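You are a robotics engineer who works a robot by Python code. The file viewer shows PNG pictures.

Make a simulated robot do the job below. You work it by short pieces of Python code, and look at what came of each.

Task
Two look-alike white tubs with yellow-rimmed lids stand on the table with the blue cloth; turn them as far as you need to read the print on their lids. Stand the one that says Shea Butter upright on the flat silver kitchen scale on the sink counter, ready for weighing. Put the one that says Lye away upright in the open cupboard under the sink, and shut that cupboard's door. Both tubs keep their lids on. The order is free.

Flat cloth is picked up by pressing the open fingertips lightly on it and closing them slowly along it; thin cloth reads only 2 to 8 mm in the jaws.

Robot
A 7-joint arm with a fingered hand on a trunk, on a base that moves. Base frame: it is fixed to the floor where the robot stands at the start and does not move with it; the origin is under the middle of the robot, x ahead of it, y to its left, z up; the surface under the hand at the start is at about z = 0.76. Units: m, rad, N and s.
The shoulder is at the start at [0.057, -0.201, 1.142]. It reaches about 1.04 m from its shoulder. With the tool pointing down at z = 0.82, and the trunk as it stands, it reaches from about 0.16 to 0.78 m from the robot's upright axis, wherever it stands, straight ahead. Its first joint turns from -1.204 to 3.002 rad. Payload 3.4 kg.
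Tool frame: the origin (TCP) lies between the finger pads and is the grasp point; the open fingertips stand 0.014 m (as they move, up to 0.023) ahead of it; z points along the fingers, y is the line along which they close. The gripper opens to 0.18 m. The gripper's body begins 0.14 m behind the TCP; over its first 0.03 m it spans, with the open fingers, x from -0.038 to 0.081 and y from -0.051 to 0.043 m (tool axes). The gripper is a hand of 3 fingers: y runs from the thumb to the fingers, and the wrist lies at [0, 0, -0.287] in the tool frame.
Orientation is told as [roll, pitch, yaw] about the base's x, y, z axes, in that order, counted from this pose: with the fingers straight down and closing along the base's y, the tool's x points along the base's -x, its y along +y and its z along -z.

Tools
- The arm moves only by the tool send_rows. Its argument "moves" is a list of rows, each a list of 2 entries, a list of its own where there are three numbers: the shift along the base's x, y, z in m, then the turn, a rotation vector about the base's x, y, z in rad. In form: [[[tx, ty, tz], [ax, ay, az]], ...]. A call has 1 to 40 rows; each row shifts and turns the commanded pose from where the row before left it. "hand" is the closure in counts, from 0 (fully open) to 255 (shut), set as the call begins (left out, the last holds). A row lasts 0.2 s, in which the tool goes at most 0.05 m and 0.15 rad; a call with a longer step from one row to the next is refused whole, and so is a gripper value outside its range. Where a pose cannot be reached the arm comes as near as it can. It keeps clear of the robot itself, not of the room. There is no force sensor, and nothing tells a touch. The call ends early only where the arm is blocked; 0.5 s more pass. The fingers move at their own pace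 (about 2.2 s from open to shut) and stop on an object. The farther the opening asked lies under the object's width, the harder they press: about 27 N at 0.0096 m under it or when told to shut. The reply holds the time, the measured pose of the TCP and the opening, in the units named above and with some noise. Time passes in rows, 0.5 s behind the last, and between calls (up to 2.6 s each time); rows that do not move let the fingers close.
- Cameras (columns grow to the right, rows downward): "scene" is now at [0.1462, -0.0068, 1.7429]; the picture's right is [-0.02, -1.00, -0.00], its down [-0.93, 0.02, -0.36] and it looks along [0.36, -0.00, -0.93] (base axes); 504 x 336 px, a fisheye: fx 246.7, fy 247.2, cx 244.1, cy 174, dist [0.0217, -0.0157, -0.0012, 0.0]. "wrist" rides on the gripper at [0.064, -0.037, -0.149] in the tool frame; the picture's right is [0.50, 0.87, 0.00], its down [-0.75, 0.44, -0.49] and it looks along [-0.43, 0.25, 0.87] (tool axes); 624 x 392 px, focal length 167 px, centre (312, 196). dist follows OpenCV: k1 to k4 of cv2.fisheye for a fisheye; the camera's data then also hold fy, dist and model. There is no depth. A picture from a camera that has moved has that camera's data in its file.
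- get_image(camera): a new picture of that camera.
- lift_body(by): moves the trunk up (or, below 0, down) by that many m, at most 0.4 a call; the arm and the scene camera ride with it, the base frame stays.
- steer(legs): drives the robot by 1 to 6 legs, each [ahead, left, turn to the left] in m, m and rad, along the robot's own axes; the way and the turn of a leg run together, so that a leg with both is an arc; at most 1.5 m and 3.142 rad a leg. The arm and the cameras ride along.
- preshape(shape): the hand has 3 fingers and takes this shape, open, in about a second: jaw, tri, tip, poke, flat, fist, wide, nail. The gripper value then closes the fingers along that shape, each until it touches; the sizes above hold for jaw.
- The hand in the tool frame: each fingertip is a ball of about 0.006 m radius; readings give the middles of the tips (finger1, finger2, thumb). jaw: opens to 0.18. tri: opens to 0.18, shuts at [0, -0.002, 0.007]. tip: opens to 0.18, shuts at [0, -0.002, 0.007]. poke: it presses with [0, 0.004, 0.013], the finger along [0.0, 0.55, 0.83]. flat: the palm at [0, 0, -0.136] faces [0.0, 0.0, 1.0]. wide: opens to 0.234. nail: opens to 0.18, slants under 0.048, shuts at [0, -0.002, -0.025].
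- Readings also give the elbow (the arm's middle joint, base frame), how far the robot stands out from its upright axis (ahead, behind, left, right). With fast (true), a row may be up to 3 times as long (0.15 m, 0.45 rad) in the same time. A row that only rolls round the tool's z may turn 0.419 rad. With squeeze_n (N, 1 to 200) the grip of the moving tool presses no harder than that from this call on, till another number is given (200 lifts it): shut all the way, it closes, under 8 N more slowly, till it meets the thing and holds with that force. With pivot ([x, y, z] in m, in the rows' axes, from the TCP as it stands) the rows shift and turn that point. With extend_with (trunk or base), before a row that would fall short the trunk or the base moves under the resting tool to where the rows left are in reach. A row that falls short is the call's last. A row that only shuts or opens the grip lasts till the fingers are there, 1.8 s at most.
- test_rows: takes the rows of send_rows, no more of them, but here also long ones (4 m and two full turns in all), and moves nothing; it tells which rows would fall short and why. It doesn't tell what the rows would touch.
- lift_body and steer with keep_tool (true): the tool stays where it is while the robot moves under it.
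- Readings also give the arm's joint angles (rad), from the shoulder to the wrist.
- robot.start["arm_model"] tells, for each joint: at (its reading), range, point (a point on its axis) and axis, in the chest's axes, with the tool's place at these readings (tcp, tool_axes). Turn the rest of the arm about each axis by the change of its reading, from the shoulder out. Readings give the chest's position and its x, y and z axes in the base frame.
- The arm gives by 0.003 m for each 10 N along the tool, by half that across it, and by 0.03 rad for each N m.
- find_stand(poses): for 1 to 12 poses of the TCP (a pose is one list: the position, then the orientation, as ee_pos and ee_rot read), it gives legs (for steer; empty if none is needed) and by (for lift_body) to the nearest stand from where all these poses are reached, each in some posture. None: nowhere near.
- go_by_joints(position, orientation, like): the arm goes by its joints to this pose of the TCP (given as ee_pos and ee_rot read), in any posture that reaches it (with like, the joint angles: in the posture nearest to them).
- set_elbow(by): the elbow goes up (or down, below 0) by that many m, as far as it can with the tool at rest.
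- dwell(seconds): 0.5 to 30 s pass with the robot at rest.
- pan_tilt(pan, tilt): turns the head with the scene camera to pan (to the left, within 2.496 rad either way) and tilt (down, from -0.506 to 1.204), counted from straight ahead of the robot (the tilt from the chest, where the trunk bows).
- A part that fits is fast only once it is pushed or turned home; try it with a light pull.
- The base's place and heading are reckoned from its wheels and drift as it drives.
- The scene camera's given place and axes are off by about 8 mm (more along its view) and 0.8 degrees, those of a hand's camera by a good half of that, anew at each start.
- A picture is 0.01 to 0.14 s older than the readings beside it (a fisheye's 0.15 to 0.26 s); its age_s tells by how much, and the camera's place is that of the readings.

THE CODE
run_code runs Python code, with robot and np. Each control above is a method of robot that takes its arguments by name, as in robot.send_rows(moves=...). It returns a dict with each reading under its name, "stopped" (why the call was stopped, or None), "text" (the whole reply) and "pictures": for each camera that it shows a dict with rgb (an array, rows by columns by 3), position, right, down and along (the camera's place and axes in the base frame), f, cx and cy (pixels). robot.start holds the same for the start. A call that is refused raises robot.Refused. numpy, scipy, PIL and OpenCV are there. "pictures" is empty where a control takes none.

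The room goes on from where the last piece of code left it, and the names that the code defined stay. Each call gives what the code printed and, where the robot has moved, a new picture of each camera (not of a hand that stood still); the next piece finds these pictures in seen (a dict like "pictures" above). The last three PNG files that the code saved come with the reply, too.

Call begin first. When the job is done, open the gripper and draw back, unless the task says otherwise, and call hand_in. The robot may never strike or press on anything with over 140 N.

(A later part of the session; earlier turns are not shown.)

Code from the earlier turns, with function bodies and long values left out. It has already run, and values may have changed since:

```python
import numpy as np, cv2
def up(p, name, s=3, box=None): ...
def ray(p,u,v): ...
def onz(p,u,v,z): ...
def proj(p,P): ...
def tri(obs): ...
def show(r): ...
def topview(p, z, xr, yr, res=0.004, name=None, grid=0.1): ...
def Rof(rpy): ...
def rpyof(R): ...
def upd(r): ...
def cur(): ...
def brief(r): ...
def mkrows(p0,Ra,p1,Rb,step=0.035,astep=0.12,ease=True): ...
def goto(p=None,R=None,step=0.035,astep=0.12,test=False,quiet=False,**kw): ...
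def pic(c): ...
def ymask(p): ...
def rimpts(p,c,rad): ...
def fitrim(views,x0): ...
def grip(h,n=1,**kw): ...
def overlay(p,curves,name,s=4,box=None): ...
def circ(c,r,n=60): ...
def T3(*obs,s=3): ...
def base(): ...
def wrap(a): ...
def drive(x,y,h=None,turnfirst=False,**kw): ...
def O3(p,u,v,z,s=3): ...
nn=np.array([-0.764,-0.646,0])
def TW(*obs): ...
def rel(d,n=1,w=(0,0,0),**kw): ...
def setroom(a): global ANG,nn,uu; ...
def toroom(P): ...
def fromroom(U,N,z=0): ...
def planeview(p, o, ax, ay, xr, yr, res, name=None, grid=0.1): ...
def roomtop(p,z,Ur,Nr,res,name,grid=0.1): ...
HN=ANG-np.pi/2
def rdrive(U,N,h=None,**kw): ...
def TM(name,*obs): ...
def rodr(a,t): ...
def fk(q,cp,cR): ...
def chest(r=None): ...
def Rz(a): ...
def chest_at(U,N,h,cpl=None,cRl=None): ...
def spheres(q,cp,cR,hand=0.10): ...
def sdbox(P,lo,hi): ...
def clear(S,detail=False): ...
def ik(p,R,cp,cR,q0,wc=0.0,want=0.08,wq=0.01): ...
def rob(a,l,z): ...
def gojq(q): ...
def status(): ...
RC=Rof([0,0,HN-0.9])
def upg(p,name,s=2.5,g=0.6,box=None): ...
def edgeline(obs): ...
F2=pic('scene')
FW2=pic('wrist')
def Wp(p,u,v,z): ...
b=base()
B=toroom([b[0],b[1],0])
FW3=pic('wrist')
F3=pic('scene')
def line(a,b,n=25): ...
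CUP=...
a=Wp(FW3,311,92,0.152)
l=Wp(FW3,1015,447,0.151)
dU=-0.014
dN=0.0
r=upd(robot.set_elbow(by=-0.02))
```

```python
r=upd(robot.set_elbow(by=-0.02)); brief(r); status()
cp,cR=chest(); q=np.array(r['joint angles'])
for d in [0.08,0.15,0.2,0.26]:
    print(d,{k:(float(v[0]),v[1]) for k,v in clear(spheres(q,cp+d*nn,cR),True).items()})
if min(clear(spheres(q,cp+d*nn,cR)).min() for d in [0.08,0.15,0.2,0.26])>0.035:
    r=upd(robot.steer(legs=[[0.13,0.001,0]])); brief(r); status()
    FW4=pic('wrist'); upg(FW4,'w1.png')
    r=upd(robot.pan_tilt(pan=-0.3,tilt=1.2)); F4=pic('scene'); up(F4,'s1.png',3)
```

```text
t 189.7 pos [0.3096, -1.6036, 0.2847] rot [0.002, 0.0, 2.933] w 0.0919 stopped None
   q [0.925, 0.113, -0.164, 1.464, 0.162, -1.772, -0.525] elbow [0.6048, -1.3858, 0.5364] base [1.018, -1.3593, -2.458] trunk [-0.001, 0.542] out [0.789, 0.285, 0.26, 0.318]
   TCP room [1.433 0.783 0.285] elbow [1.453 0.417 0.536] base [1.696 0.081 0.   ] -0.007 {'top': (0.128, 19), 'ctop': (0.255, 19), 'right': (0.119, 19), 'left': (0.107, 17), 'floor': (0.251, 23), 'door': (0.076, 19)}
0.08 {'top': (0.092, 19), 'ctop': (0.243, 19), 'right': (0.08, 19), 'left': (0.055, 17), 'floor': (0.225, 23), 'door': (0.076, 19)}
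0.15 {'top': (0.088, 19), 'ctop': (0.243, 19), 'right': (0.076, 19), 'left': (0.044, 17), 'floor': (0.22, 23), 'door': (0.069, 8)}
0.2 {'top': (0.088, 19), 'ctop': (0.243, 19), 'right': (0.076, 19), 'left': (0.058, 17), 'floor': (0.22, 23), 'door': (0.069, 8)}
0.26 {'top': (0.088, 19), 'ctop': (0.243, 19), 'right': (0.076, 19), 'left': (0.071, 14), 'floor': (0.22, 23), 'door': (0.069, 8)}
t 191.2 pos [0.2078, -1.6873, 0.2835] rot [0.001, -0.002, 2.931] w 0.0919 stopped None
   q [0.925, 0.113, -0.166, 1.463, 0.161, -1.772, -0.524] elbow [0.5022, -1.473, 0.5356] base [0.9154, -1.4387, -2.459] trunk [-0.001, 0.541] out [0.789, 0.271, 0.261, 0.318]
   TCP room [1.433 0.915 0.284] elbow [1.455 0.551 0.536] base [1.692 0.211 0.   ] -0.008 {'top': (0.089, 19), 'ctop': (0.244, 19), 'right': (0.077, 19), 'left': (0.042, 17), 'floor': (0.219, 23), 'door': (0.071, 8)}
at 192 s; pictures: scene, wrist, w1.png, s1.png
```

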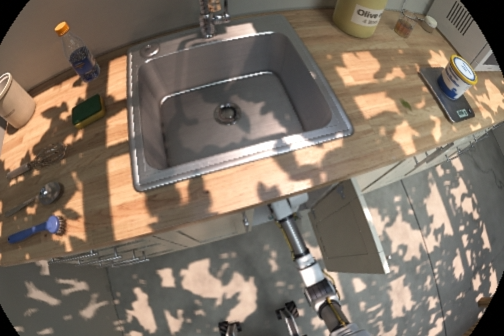

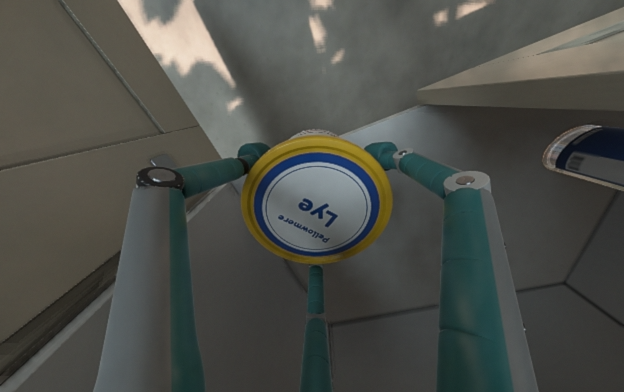

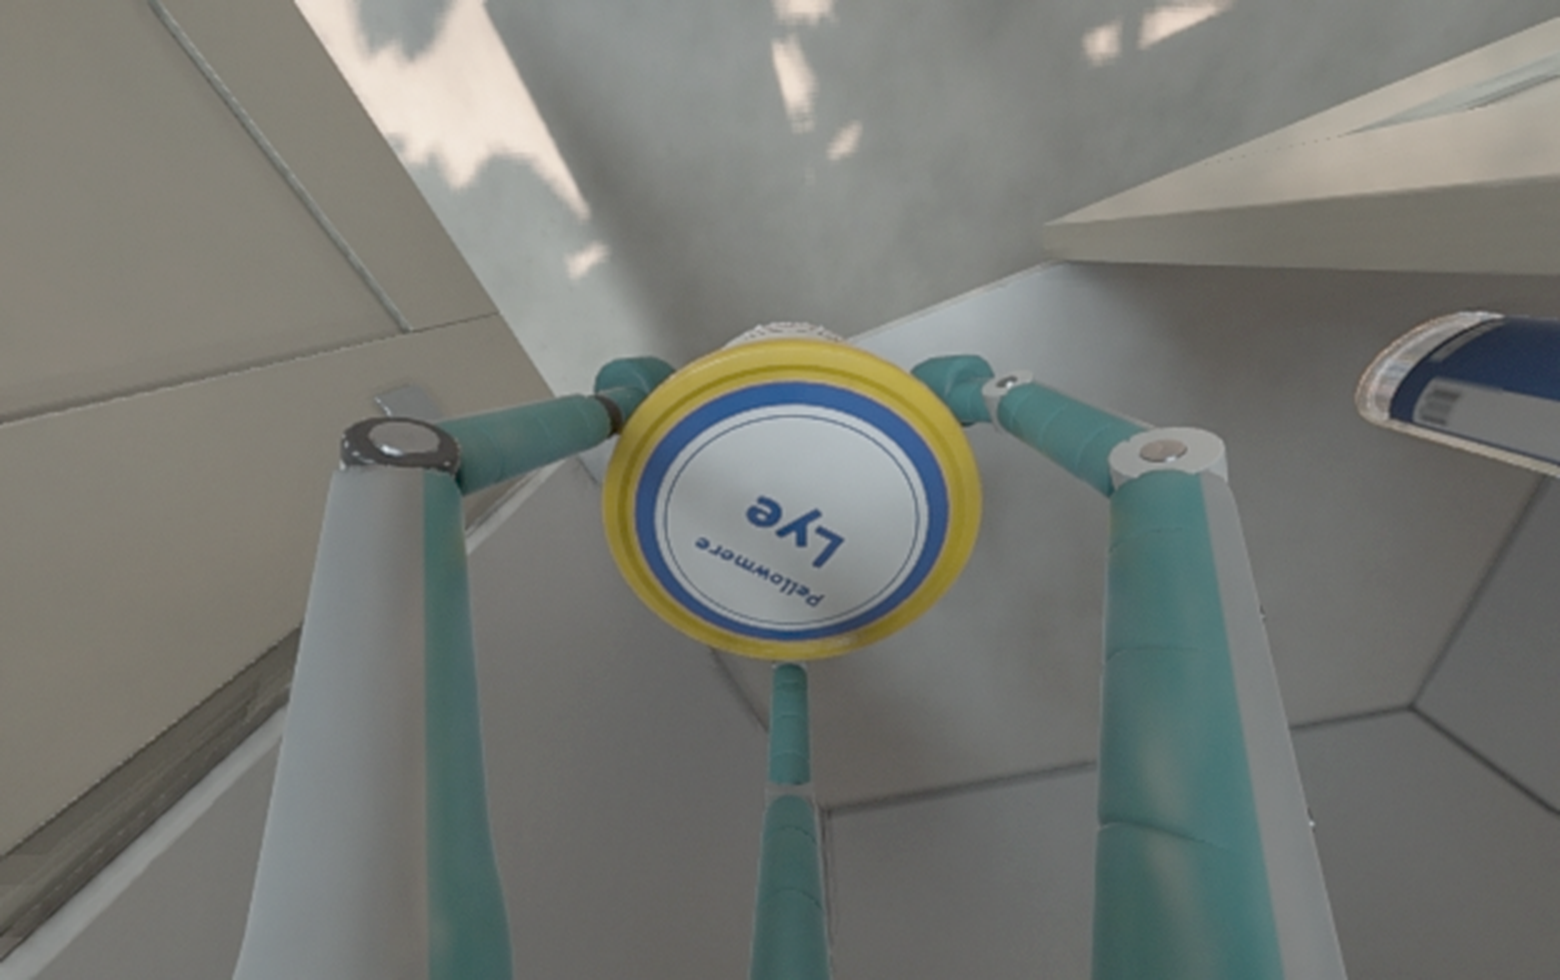

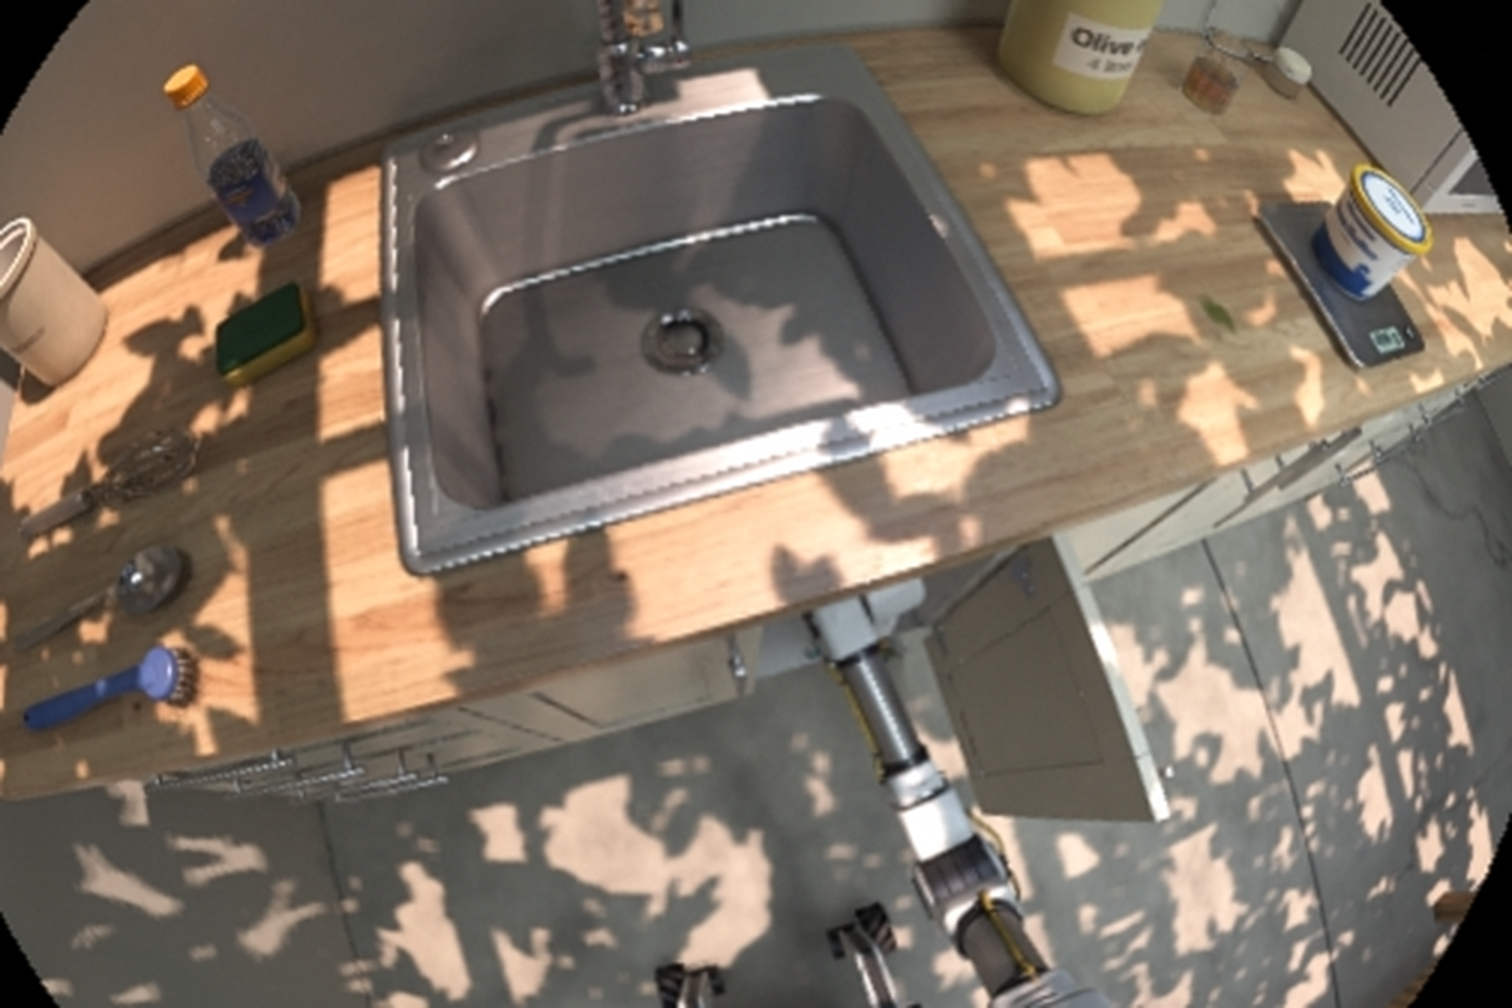

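```python
print('bottle',Wp(FW4,1400,370,0.17),'ldoor',Wp(FW4,1042,224,0.151))
r=upd(robot.steer(legs=[[0.125,0.003,0]])); brief(r); status()
FW5=pic('wrist')
p,R=cur()
r=goto([p[0],p[1],0.252],RC,step=0.012); status(); print(r['fingertips'])
FW6=pic('wrist'); upg(FW5,'w1.png'); upg(FW6,'w2.png')
```

```text
bottle [1.79137009 1.04401065 0.17      ] ldoor [1.60218681 0.88612514 0.151     ]
t 193.9 pos [0.1173, -1.7668, 0.2849] rot [0.001, 0.0, 2.931] w 0.0919 stopped None
   q [0.925, 0.113, -0.166, 1.463, 0.161, -1.772, -0.524] elbow [0.4112, -1.5483, 0.5345] base [0.8237, -1.5243, -2.452] trunk [-0.001, 0.541] out [0.789, 0.286, 0.26, 0.318]
   TCP room [1.436 1.035 0.285] elbow [1.455 0.67  0.534] base [1.7   0.336 0.   ] -0.001 {'top': (0.09, 19), 'ctop': (0.245, 19), 'right': (0.079, 19), 'left': (0.069, 14), 'floor': (0.218, 23), 'door': (0.072, 8)}
t 195.4 pos [0.115, -1.7675, 0.2509] rot [0.001, -0.002, 2.931] w 0.0919 stopped None
   q [0.922, 0.115, -0.18, 1.377, 0.162, -1.681, -0.525] elbow [0.4111, -1.5481, 0.5328] base [0.8239, -1.5242, -2.452] trunk [-0.001, 0.541] out [0.79, 0.286, 0.26, 0.317]
   TCP room [1.436 1.038 0.251] elbow [1.455 0.67  0.533] base [1.7   0.336 0.   ] -0.001 {'top': (0.122, 19), 'ctop': (0.256, 1), 'right': (0.078, 19), 'left': (0.069, 14), 'floor': (0.186, 23), 'door': (0.071, 8)}
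[[0.0432, 0.0294, 0.0063], [-0.0495, 0.0318, 0.007], [0.0003, -0.0491, 0.0066]]
at 195 s; pictures: scene, wrist, w1.png, w2.png
```

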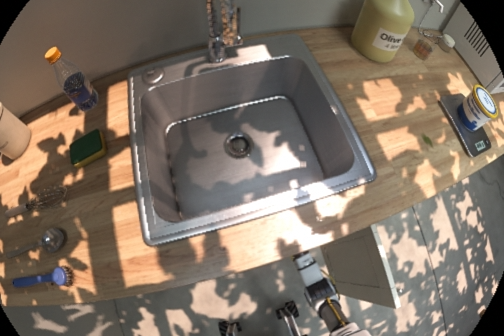

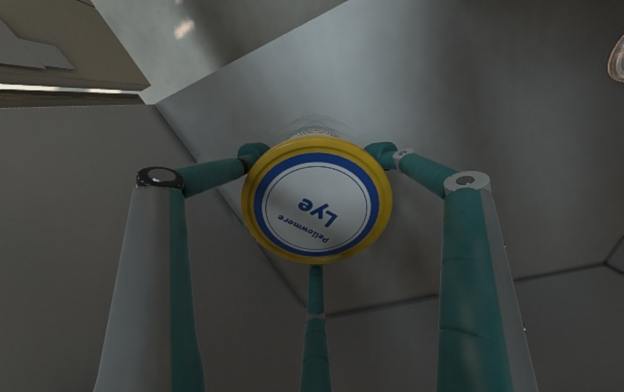

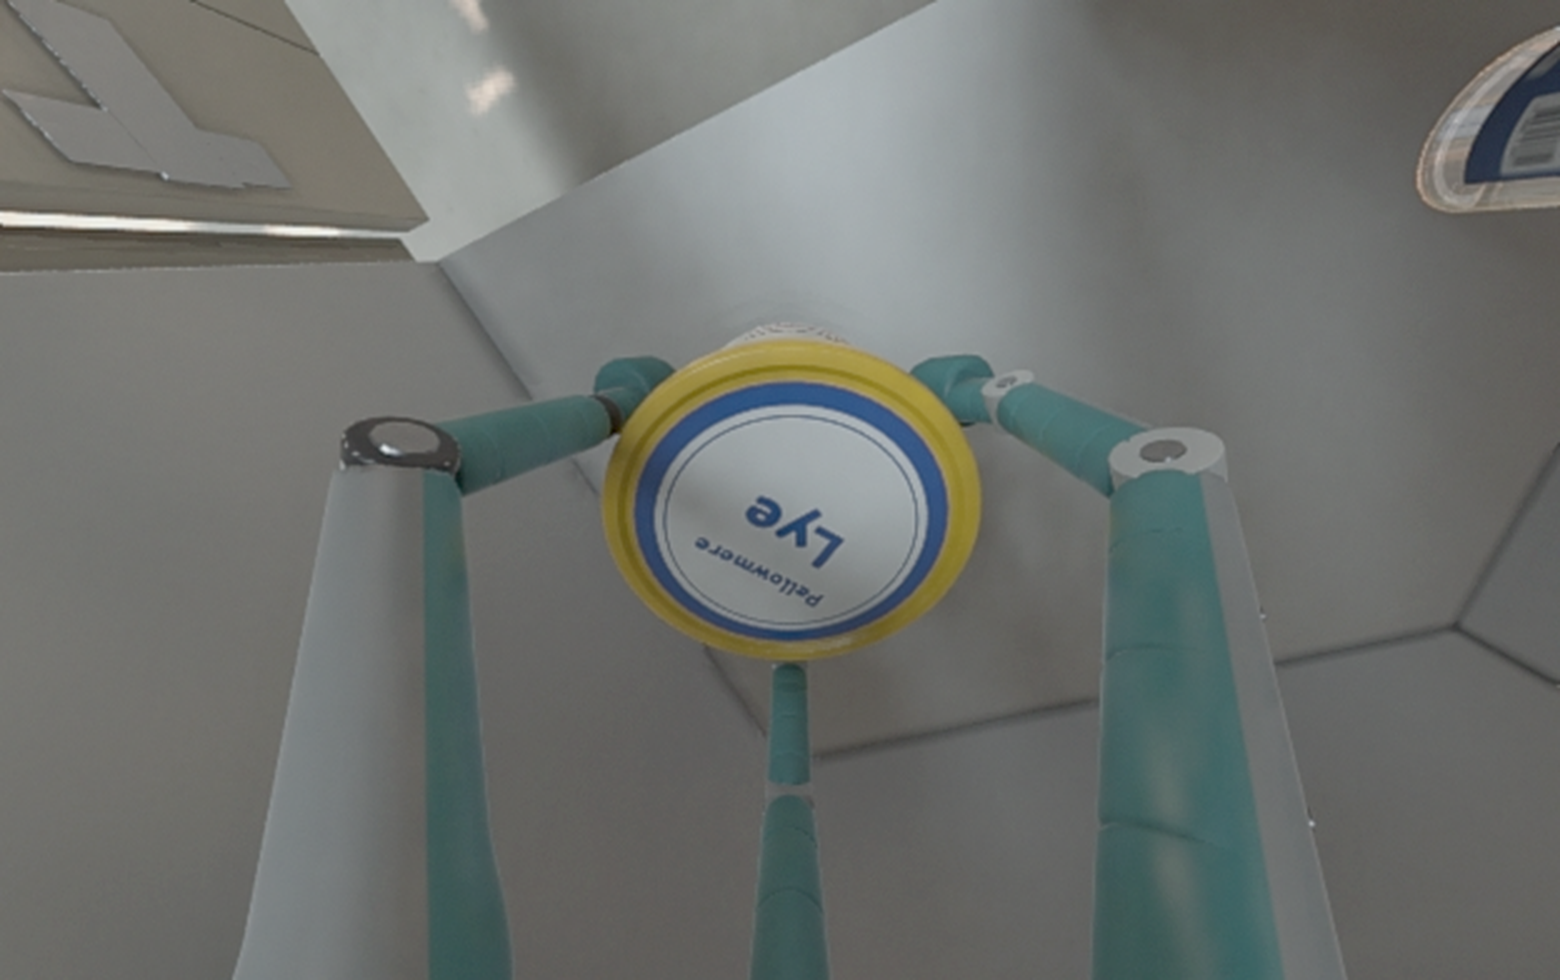

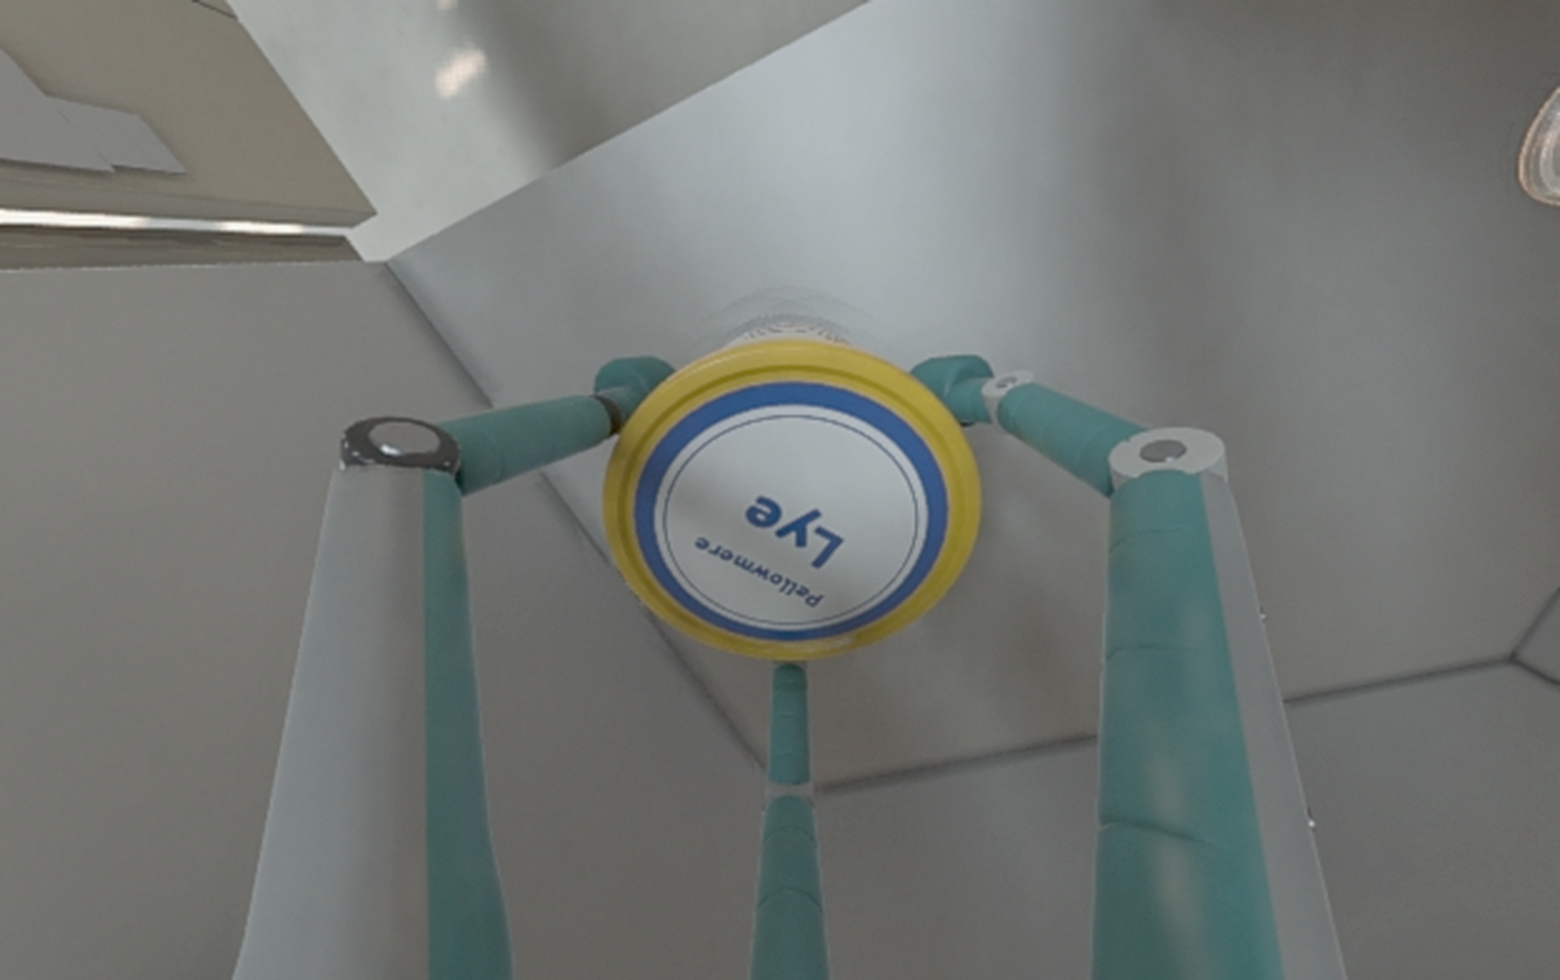

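```python
print(Wp(FW6,387,262,0.17)); TM('floor corner',(FW5,439,262),(FW6,387,262))
def gray(p): return cv2.cvtColor(np.asarray(p['rgb']).astype(np.uint8),cv2.COLOR_RGB2GRAY).astype(np.float32)
def shift(a,b,box):
    A=gray(a)[box[1]:box[3],box[0]:box[2]]; B=gray(b)[box[1]:box[3],box[0]:box[2]]
    M=np.eye(2,3,dtype=np.float32)
    try:
        _,M=cv2.findTransformECC(A,B,M,cv2.MOTION_TRANSLATION,(3,100,1e-5),None,3); return np.round(M[:,2],2)
    except Exception as e: return None
prev=FW6; zc=0.251
for dz in [0.004,0.003,0.003,0.002,0.002]:
    r=rel([0,0,-dz],2); zc-=dz
    r=upd(robot.dwell(seconds=0.5)); w=pic('wrist')
    print(round(zc,4),r['ee_pos'],r['ee_rot'],'corner',shift(prev,w,(120,70,180,120)),'lid',shift(FW6,w,(270,185,345,250)),r['fingertips'])
    prev=w
upg(w,'w1.png')
```

```text
[1.2863963  0.90215353 0.17      ]
floor corner [1.287 0.902 0.17 ] [[-0.3, 0.1], [0.3, -0.2]]
0.247 [0.1158, -1.7668, 0.2452] [0.001, -0.002, 2.931] corner [-2.48  0.97] lid [ 0.02 -0.01] [[0.0432, 0.0294, 0.0063], [-0.0495, 0.0318, 0.007], [0.0003, -0.0491, 0.0066]]
0.244 [0.1177, -1.7671, 0.2427] [0.001, -0.002, 2.931] corner [-1.8   0.38] lid [0.01 0.  ] [[0.0432, 0.0294, 0.0063], [-0.0495, 0.0318, 0.007], [0.0003, -0.0491, 0.0066]]
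0.241 [0.1161, -1.7666, 0.2431] [0.001, -0.003, 2.931] corner [-0.75 -0.82] lid [0.   0.26] [[0.0432, 0.0294, 0.0063], [-0.0495, 0.0318, 0.007], [0.0003, -0.0491, 0.0066]]
0.239 [0.1161, -1.7667, 0.2429] [0.002, -0.003, 2.931] corner [-0.34 -0.2 ] lid [-0.09  0.38] [[0.0432, 0.0294, 0.0063], [-0.0495, 0.0318, 0.007], [0.0003, -0.0491, 0.0066]]
0.237 [0.1163, -1.7672, 0.2416] [0.005, -0.005, 2.933] corner [-0.62 -0.42] lid [-0.36  0.49] [[0.0432, 0.0294, 0.0063], [-0.0495, 0.0318, 0.007], [0.0003, -0.0491, 0.0066]]
at 201 s; pictures: scene, wrist, w1.png
```

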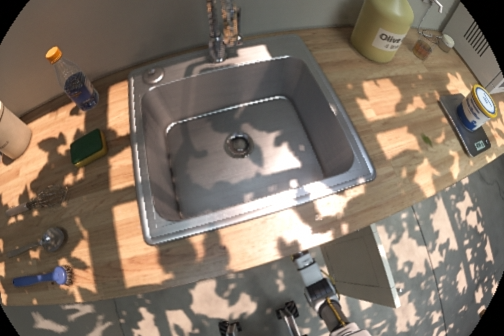

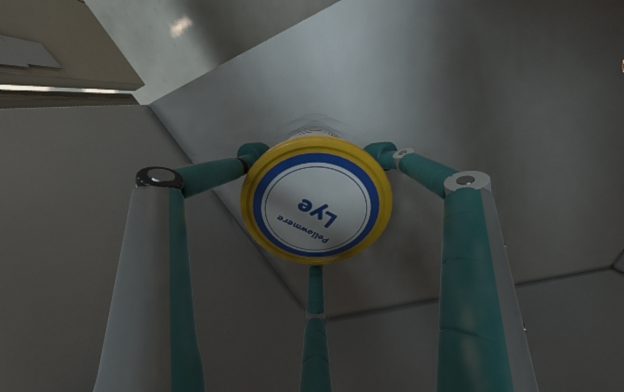

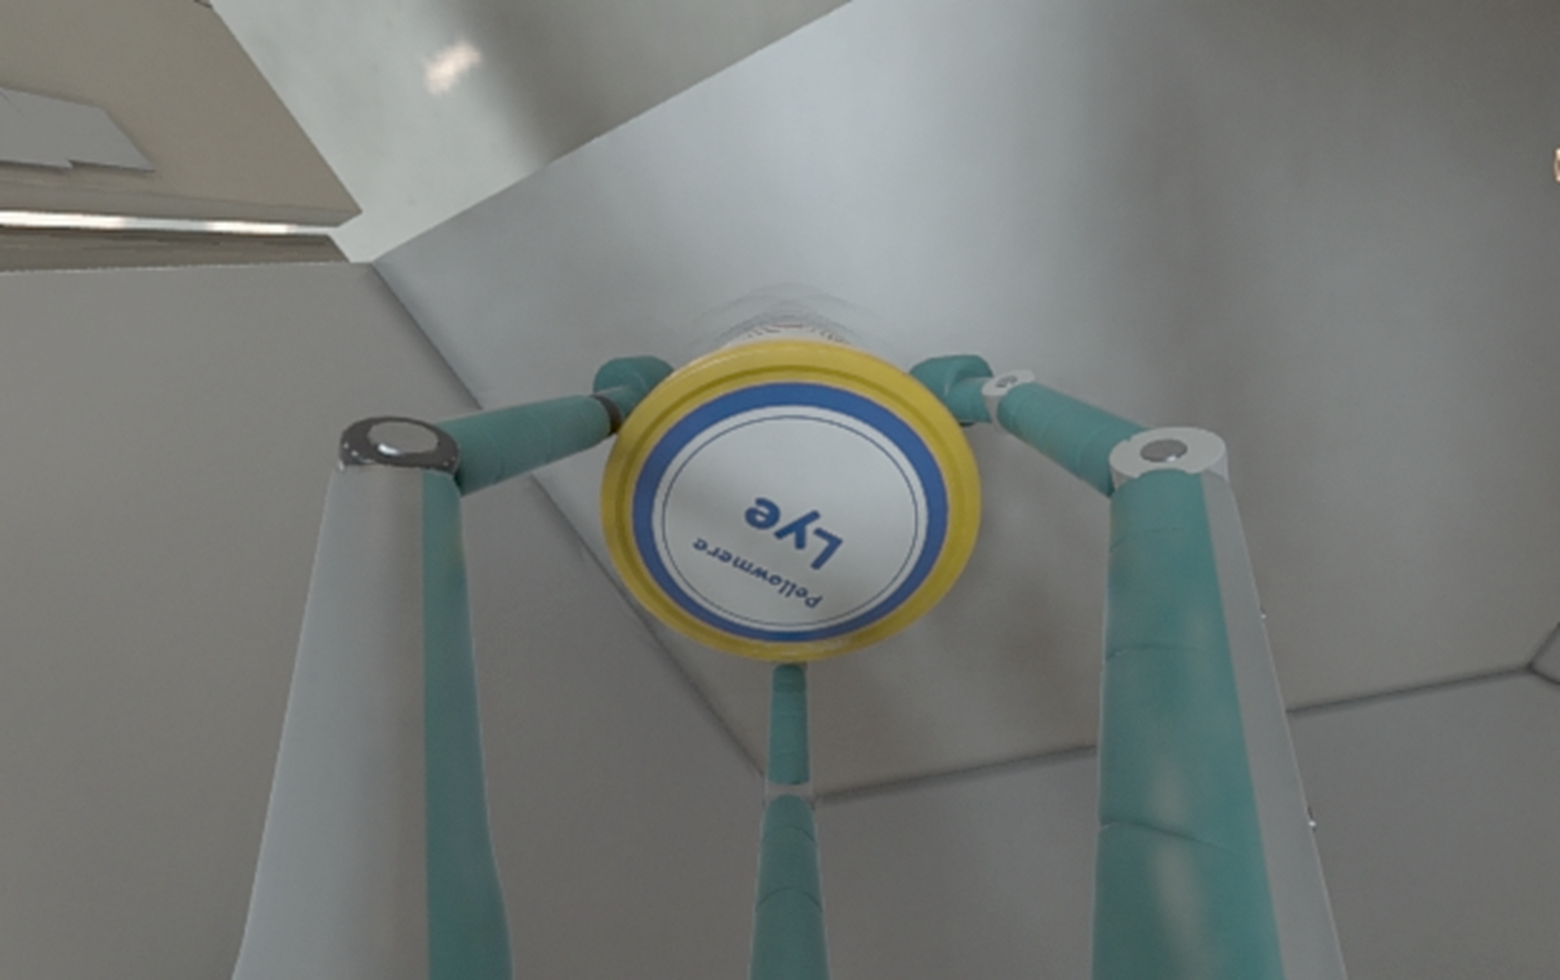

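```python
r=rel([0,0,0.004],2)
r=grip(95,3); r=grip(40,3); brief(r)
FW7=pic('wrist')
p,R=cur()
r=goto([p[0],p[1],0.322],RC,step=0.018); status()
FW8=pic('wrist'); upg(FW7,'w1.png'); upg(FW8,'w2.png')
x,s=fitrim([(FW7,rimpts(FW7,(315,200),90)),(FW8,rimpts(FW8,(313,168),62))],[p[0],p[1],0.285,0.053]); print(toroom(x[:3]),x[3],s)
```

```text
grip 0.1124 [[0.053, 0.0311, 0.0069], [-0.0555, 0.0321, 0.0074], [0.0, -0.0631, 0.0061]] None
grip 0.1511 [[0.0707, 0.0412, 0.0076], [-0.0716, 0.0411, 0.0061], [0.0005, -0.0825, 0.0077]] None
t 205.1 pos [0.1167, -1.767, 0.2414] rot [0.004, -0.001, 2.932] w 0.1511 stopped None
   q [0.918, 0.115, -0.183, 1.356, 0.162, -1.655, -0.525] elbow [0.4122, -1.5476, 0.533] base [0.8239, -1.5242, -2.452] trunk [-0.001, 0.541] out [0.798, 0.286, 0.26, 0.321]
t 207.0 pos [0.1176, -1.7647, 0.3223] rot [-0.005, 0.0, 2.931] w 0.1511 stopped None
   q [0.939, 0.117, -0.157, 1.553, 0.164, -1.878, -0.517] elbow [0.4061, -1.5531, 0.5359] base [0.8239, -1.5242, -2.452] trunk [-0.001, 0.541] out [0.795, 0.286, 0.26, 0.321]
   TCP room [1.435 1.034 0.322] elbow [1.456 0.677 0.536] base [1.7   0.336 0.   ] -0.001 {'top': (0.049, 19), 'ctop': (0.204, 19), 'right': (0.077, 19), 'left': (0.071, 14), 'floor': (0.259, 23), 'door': (0.069, 8)}
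[1.43894938 1.02971036 0.30388049] 0.04780185798834334 0.0024961876192033574
at 207 s; pictures: scene, wrist, w1.png, w2.png
```

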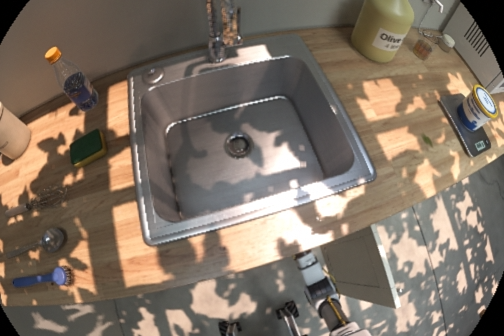

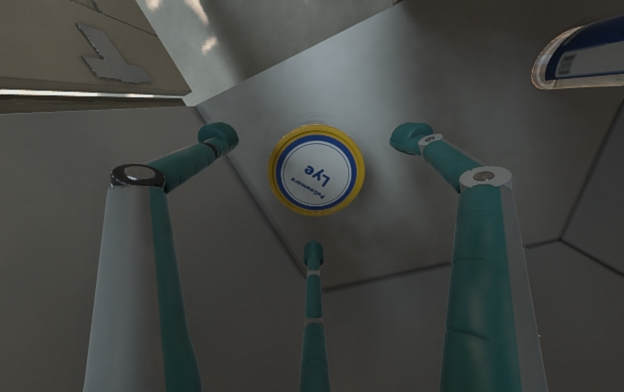

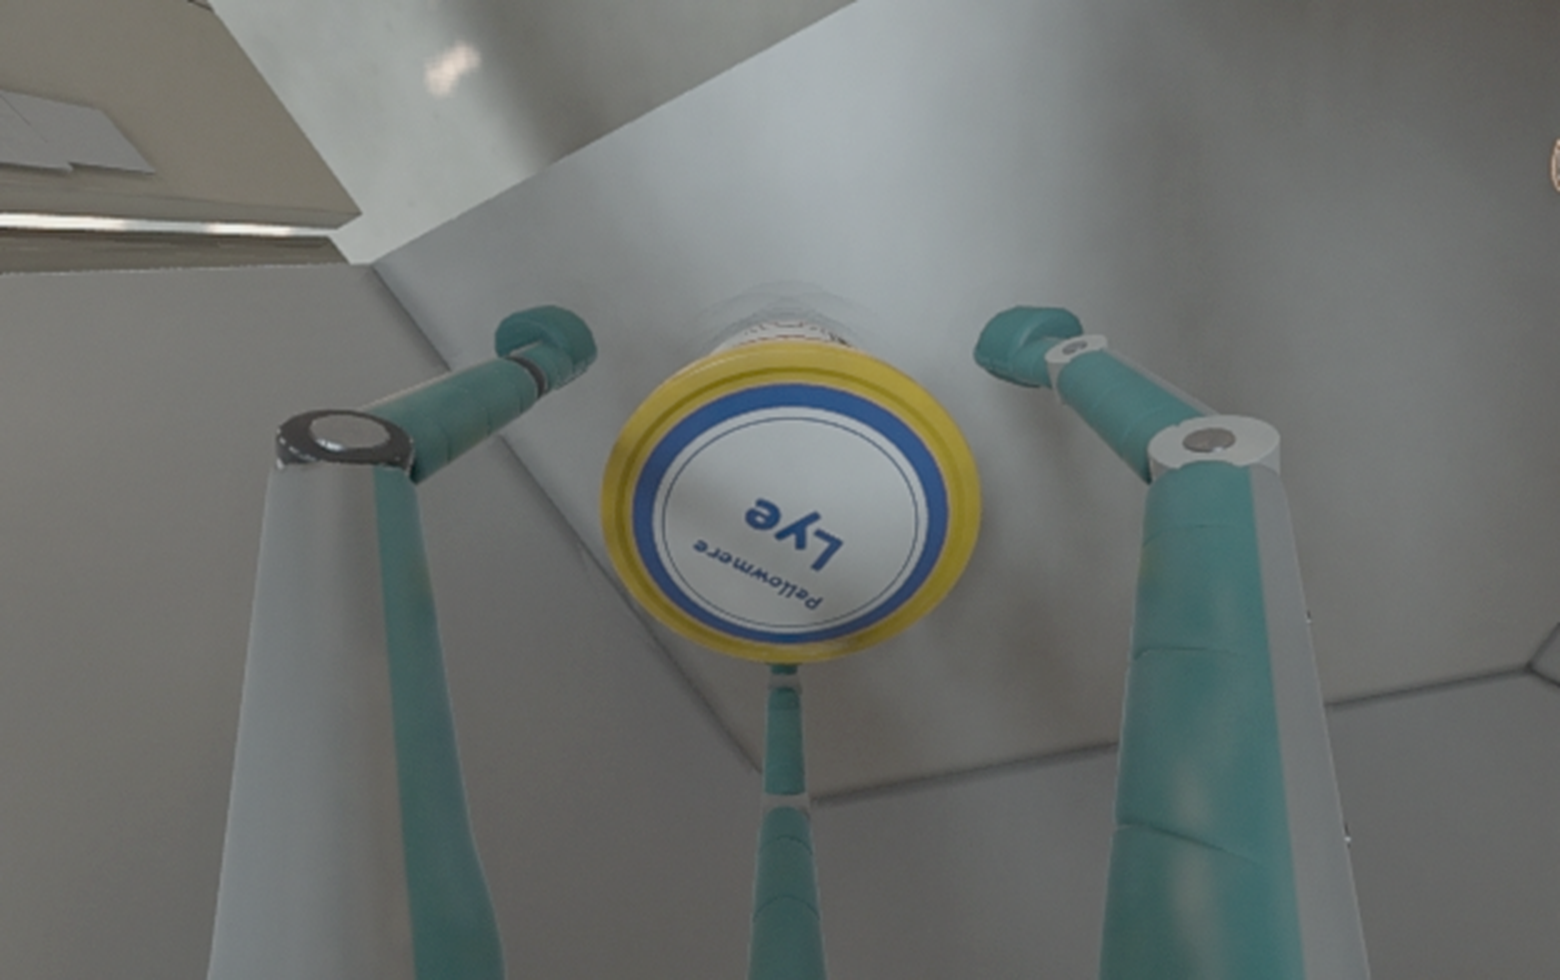

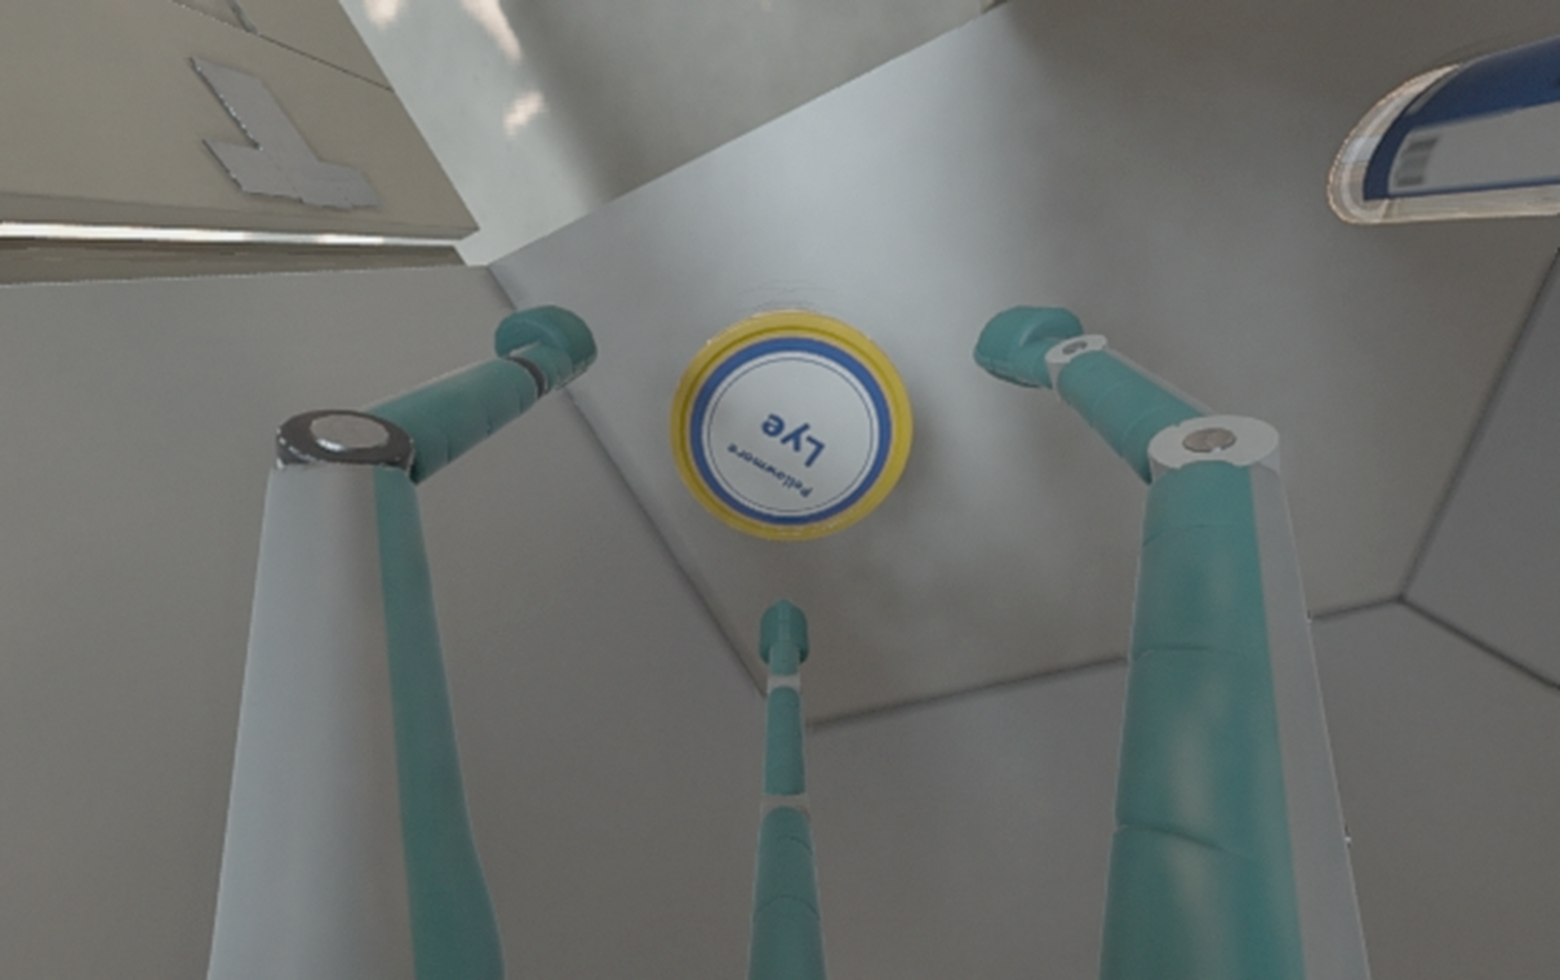

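```python
r=rel([0,0,0.006],1); status()
r=upd(robot.steer(legs=[[-0.11,-0.002,0]])); brief(r); status()
FW9=pic('wrist')
if not r['stopped']:
    r=upd(robot.steer(legs=[[-0.2,0,0]])); brief(r); status()
FW10=pic('wrist'); upg(FW9,'w1.png'); upg(FW10,'w2.png')
```

```text
TCP room [1.436 1.035 0.328] elbow [1.456 0.677 0.539] base [1.7   0.336 0.   ] -0.001 {'top': (0.043, 19), 'ctop': (0.198, 19), 'right': (0.077, 19), 'left': (0.071, 14), 'floor': (0.264, 23), 'door': (0.069, 8)}
t 208.9 pos [0.1979, -1.6943, 0.3287] rot [-0.003, -0.002, 2.93] w 0.1511 stopped None
   q [0.946, 0.115, -0.157, 1.559, 0.166, -1.892, -0.517] elbow [0.488, -1.4858, 0.5407] base [0.9061, -1.4481, -2.461] trunk [-0.001, 0.541] out [0.797, 0.283, 0.259, 0.321]
   TCP room [1.432 0.927 0.329] elbow [1.456 0.571 0.541] base [1.693 0.224 0.   ] -0.01 {'top': (0.043, 19), 'ctop': (0.198, 19), 'right': (0.076, 19), 'left': (0.044, 17), 'floor': (0.264, 23), 'door': (0.068, 8)}
t 210.8 pos [0.3526, -1.5667, 0.3287] rot [-0.003, -0.001, 2.926] w 0.1511 stopped None
   q [0.946, 0.117, -0.157, 1.557, 0.166, -1.892, -0.517] elbow [0.643, -1.3537, 0.5372] base [1.0672, -1.3232, -2.46] trunk [-0.001, 0.541] out [0.797, 0.287, 0.26, 0.321]
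   TCP room [1.432 0.726 0.329] elbow [1.453 0.367 0.537] base [1.7   0.021 0.   ] -0.009 {'top': (0.14, 19), 'ctop': (0.235, 19), 'right': (0.158, 19), 'left': (0.152, 17), 'floor': (0.316, 23), 'door': (0.075, 19)}
at 211 s; pictures: scene, wrist, w1.png, w2.png
```

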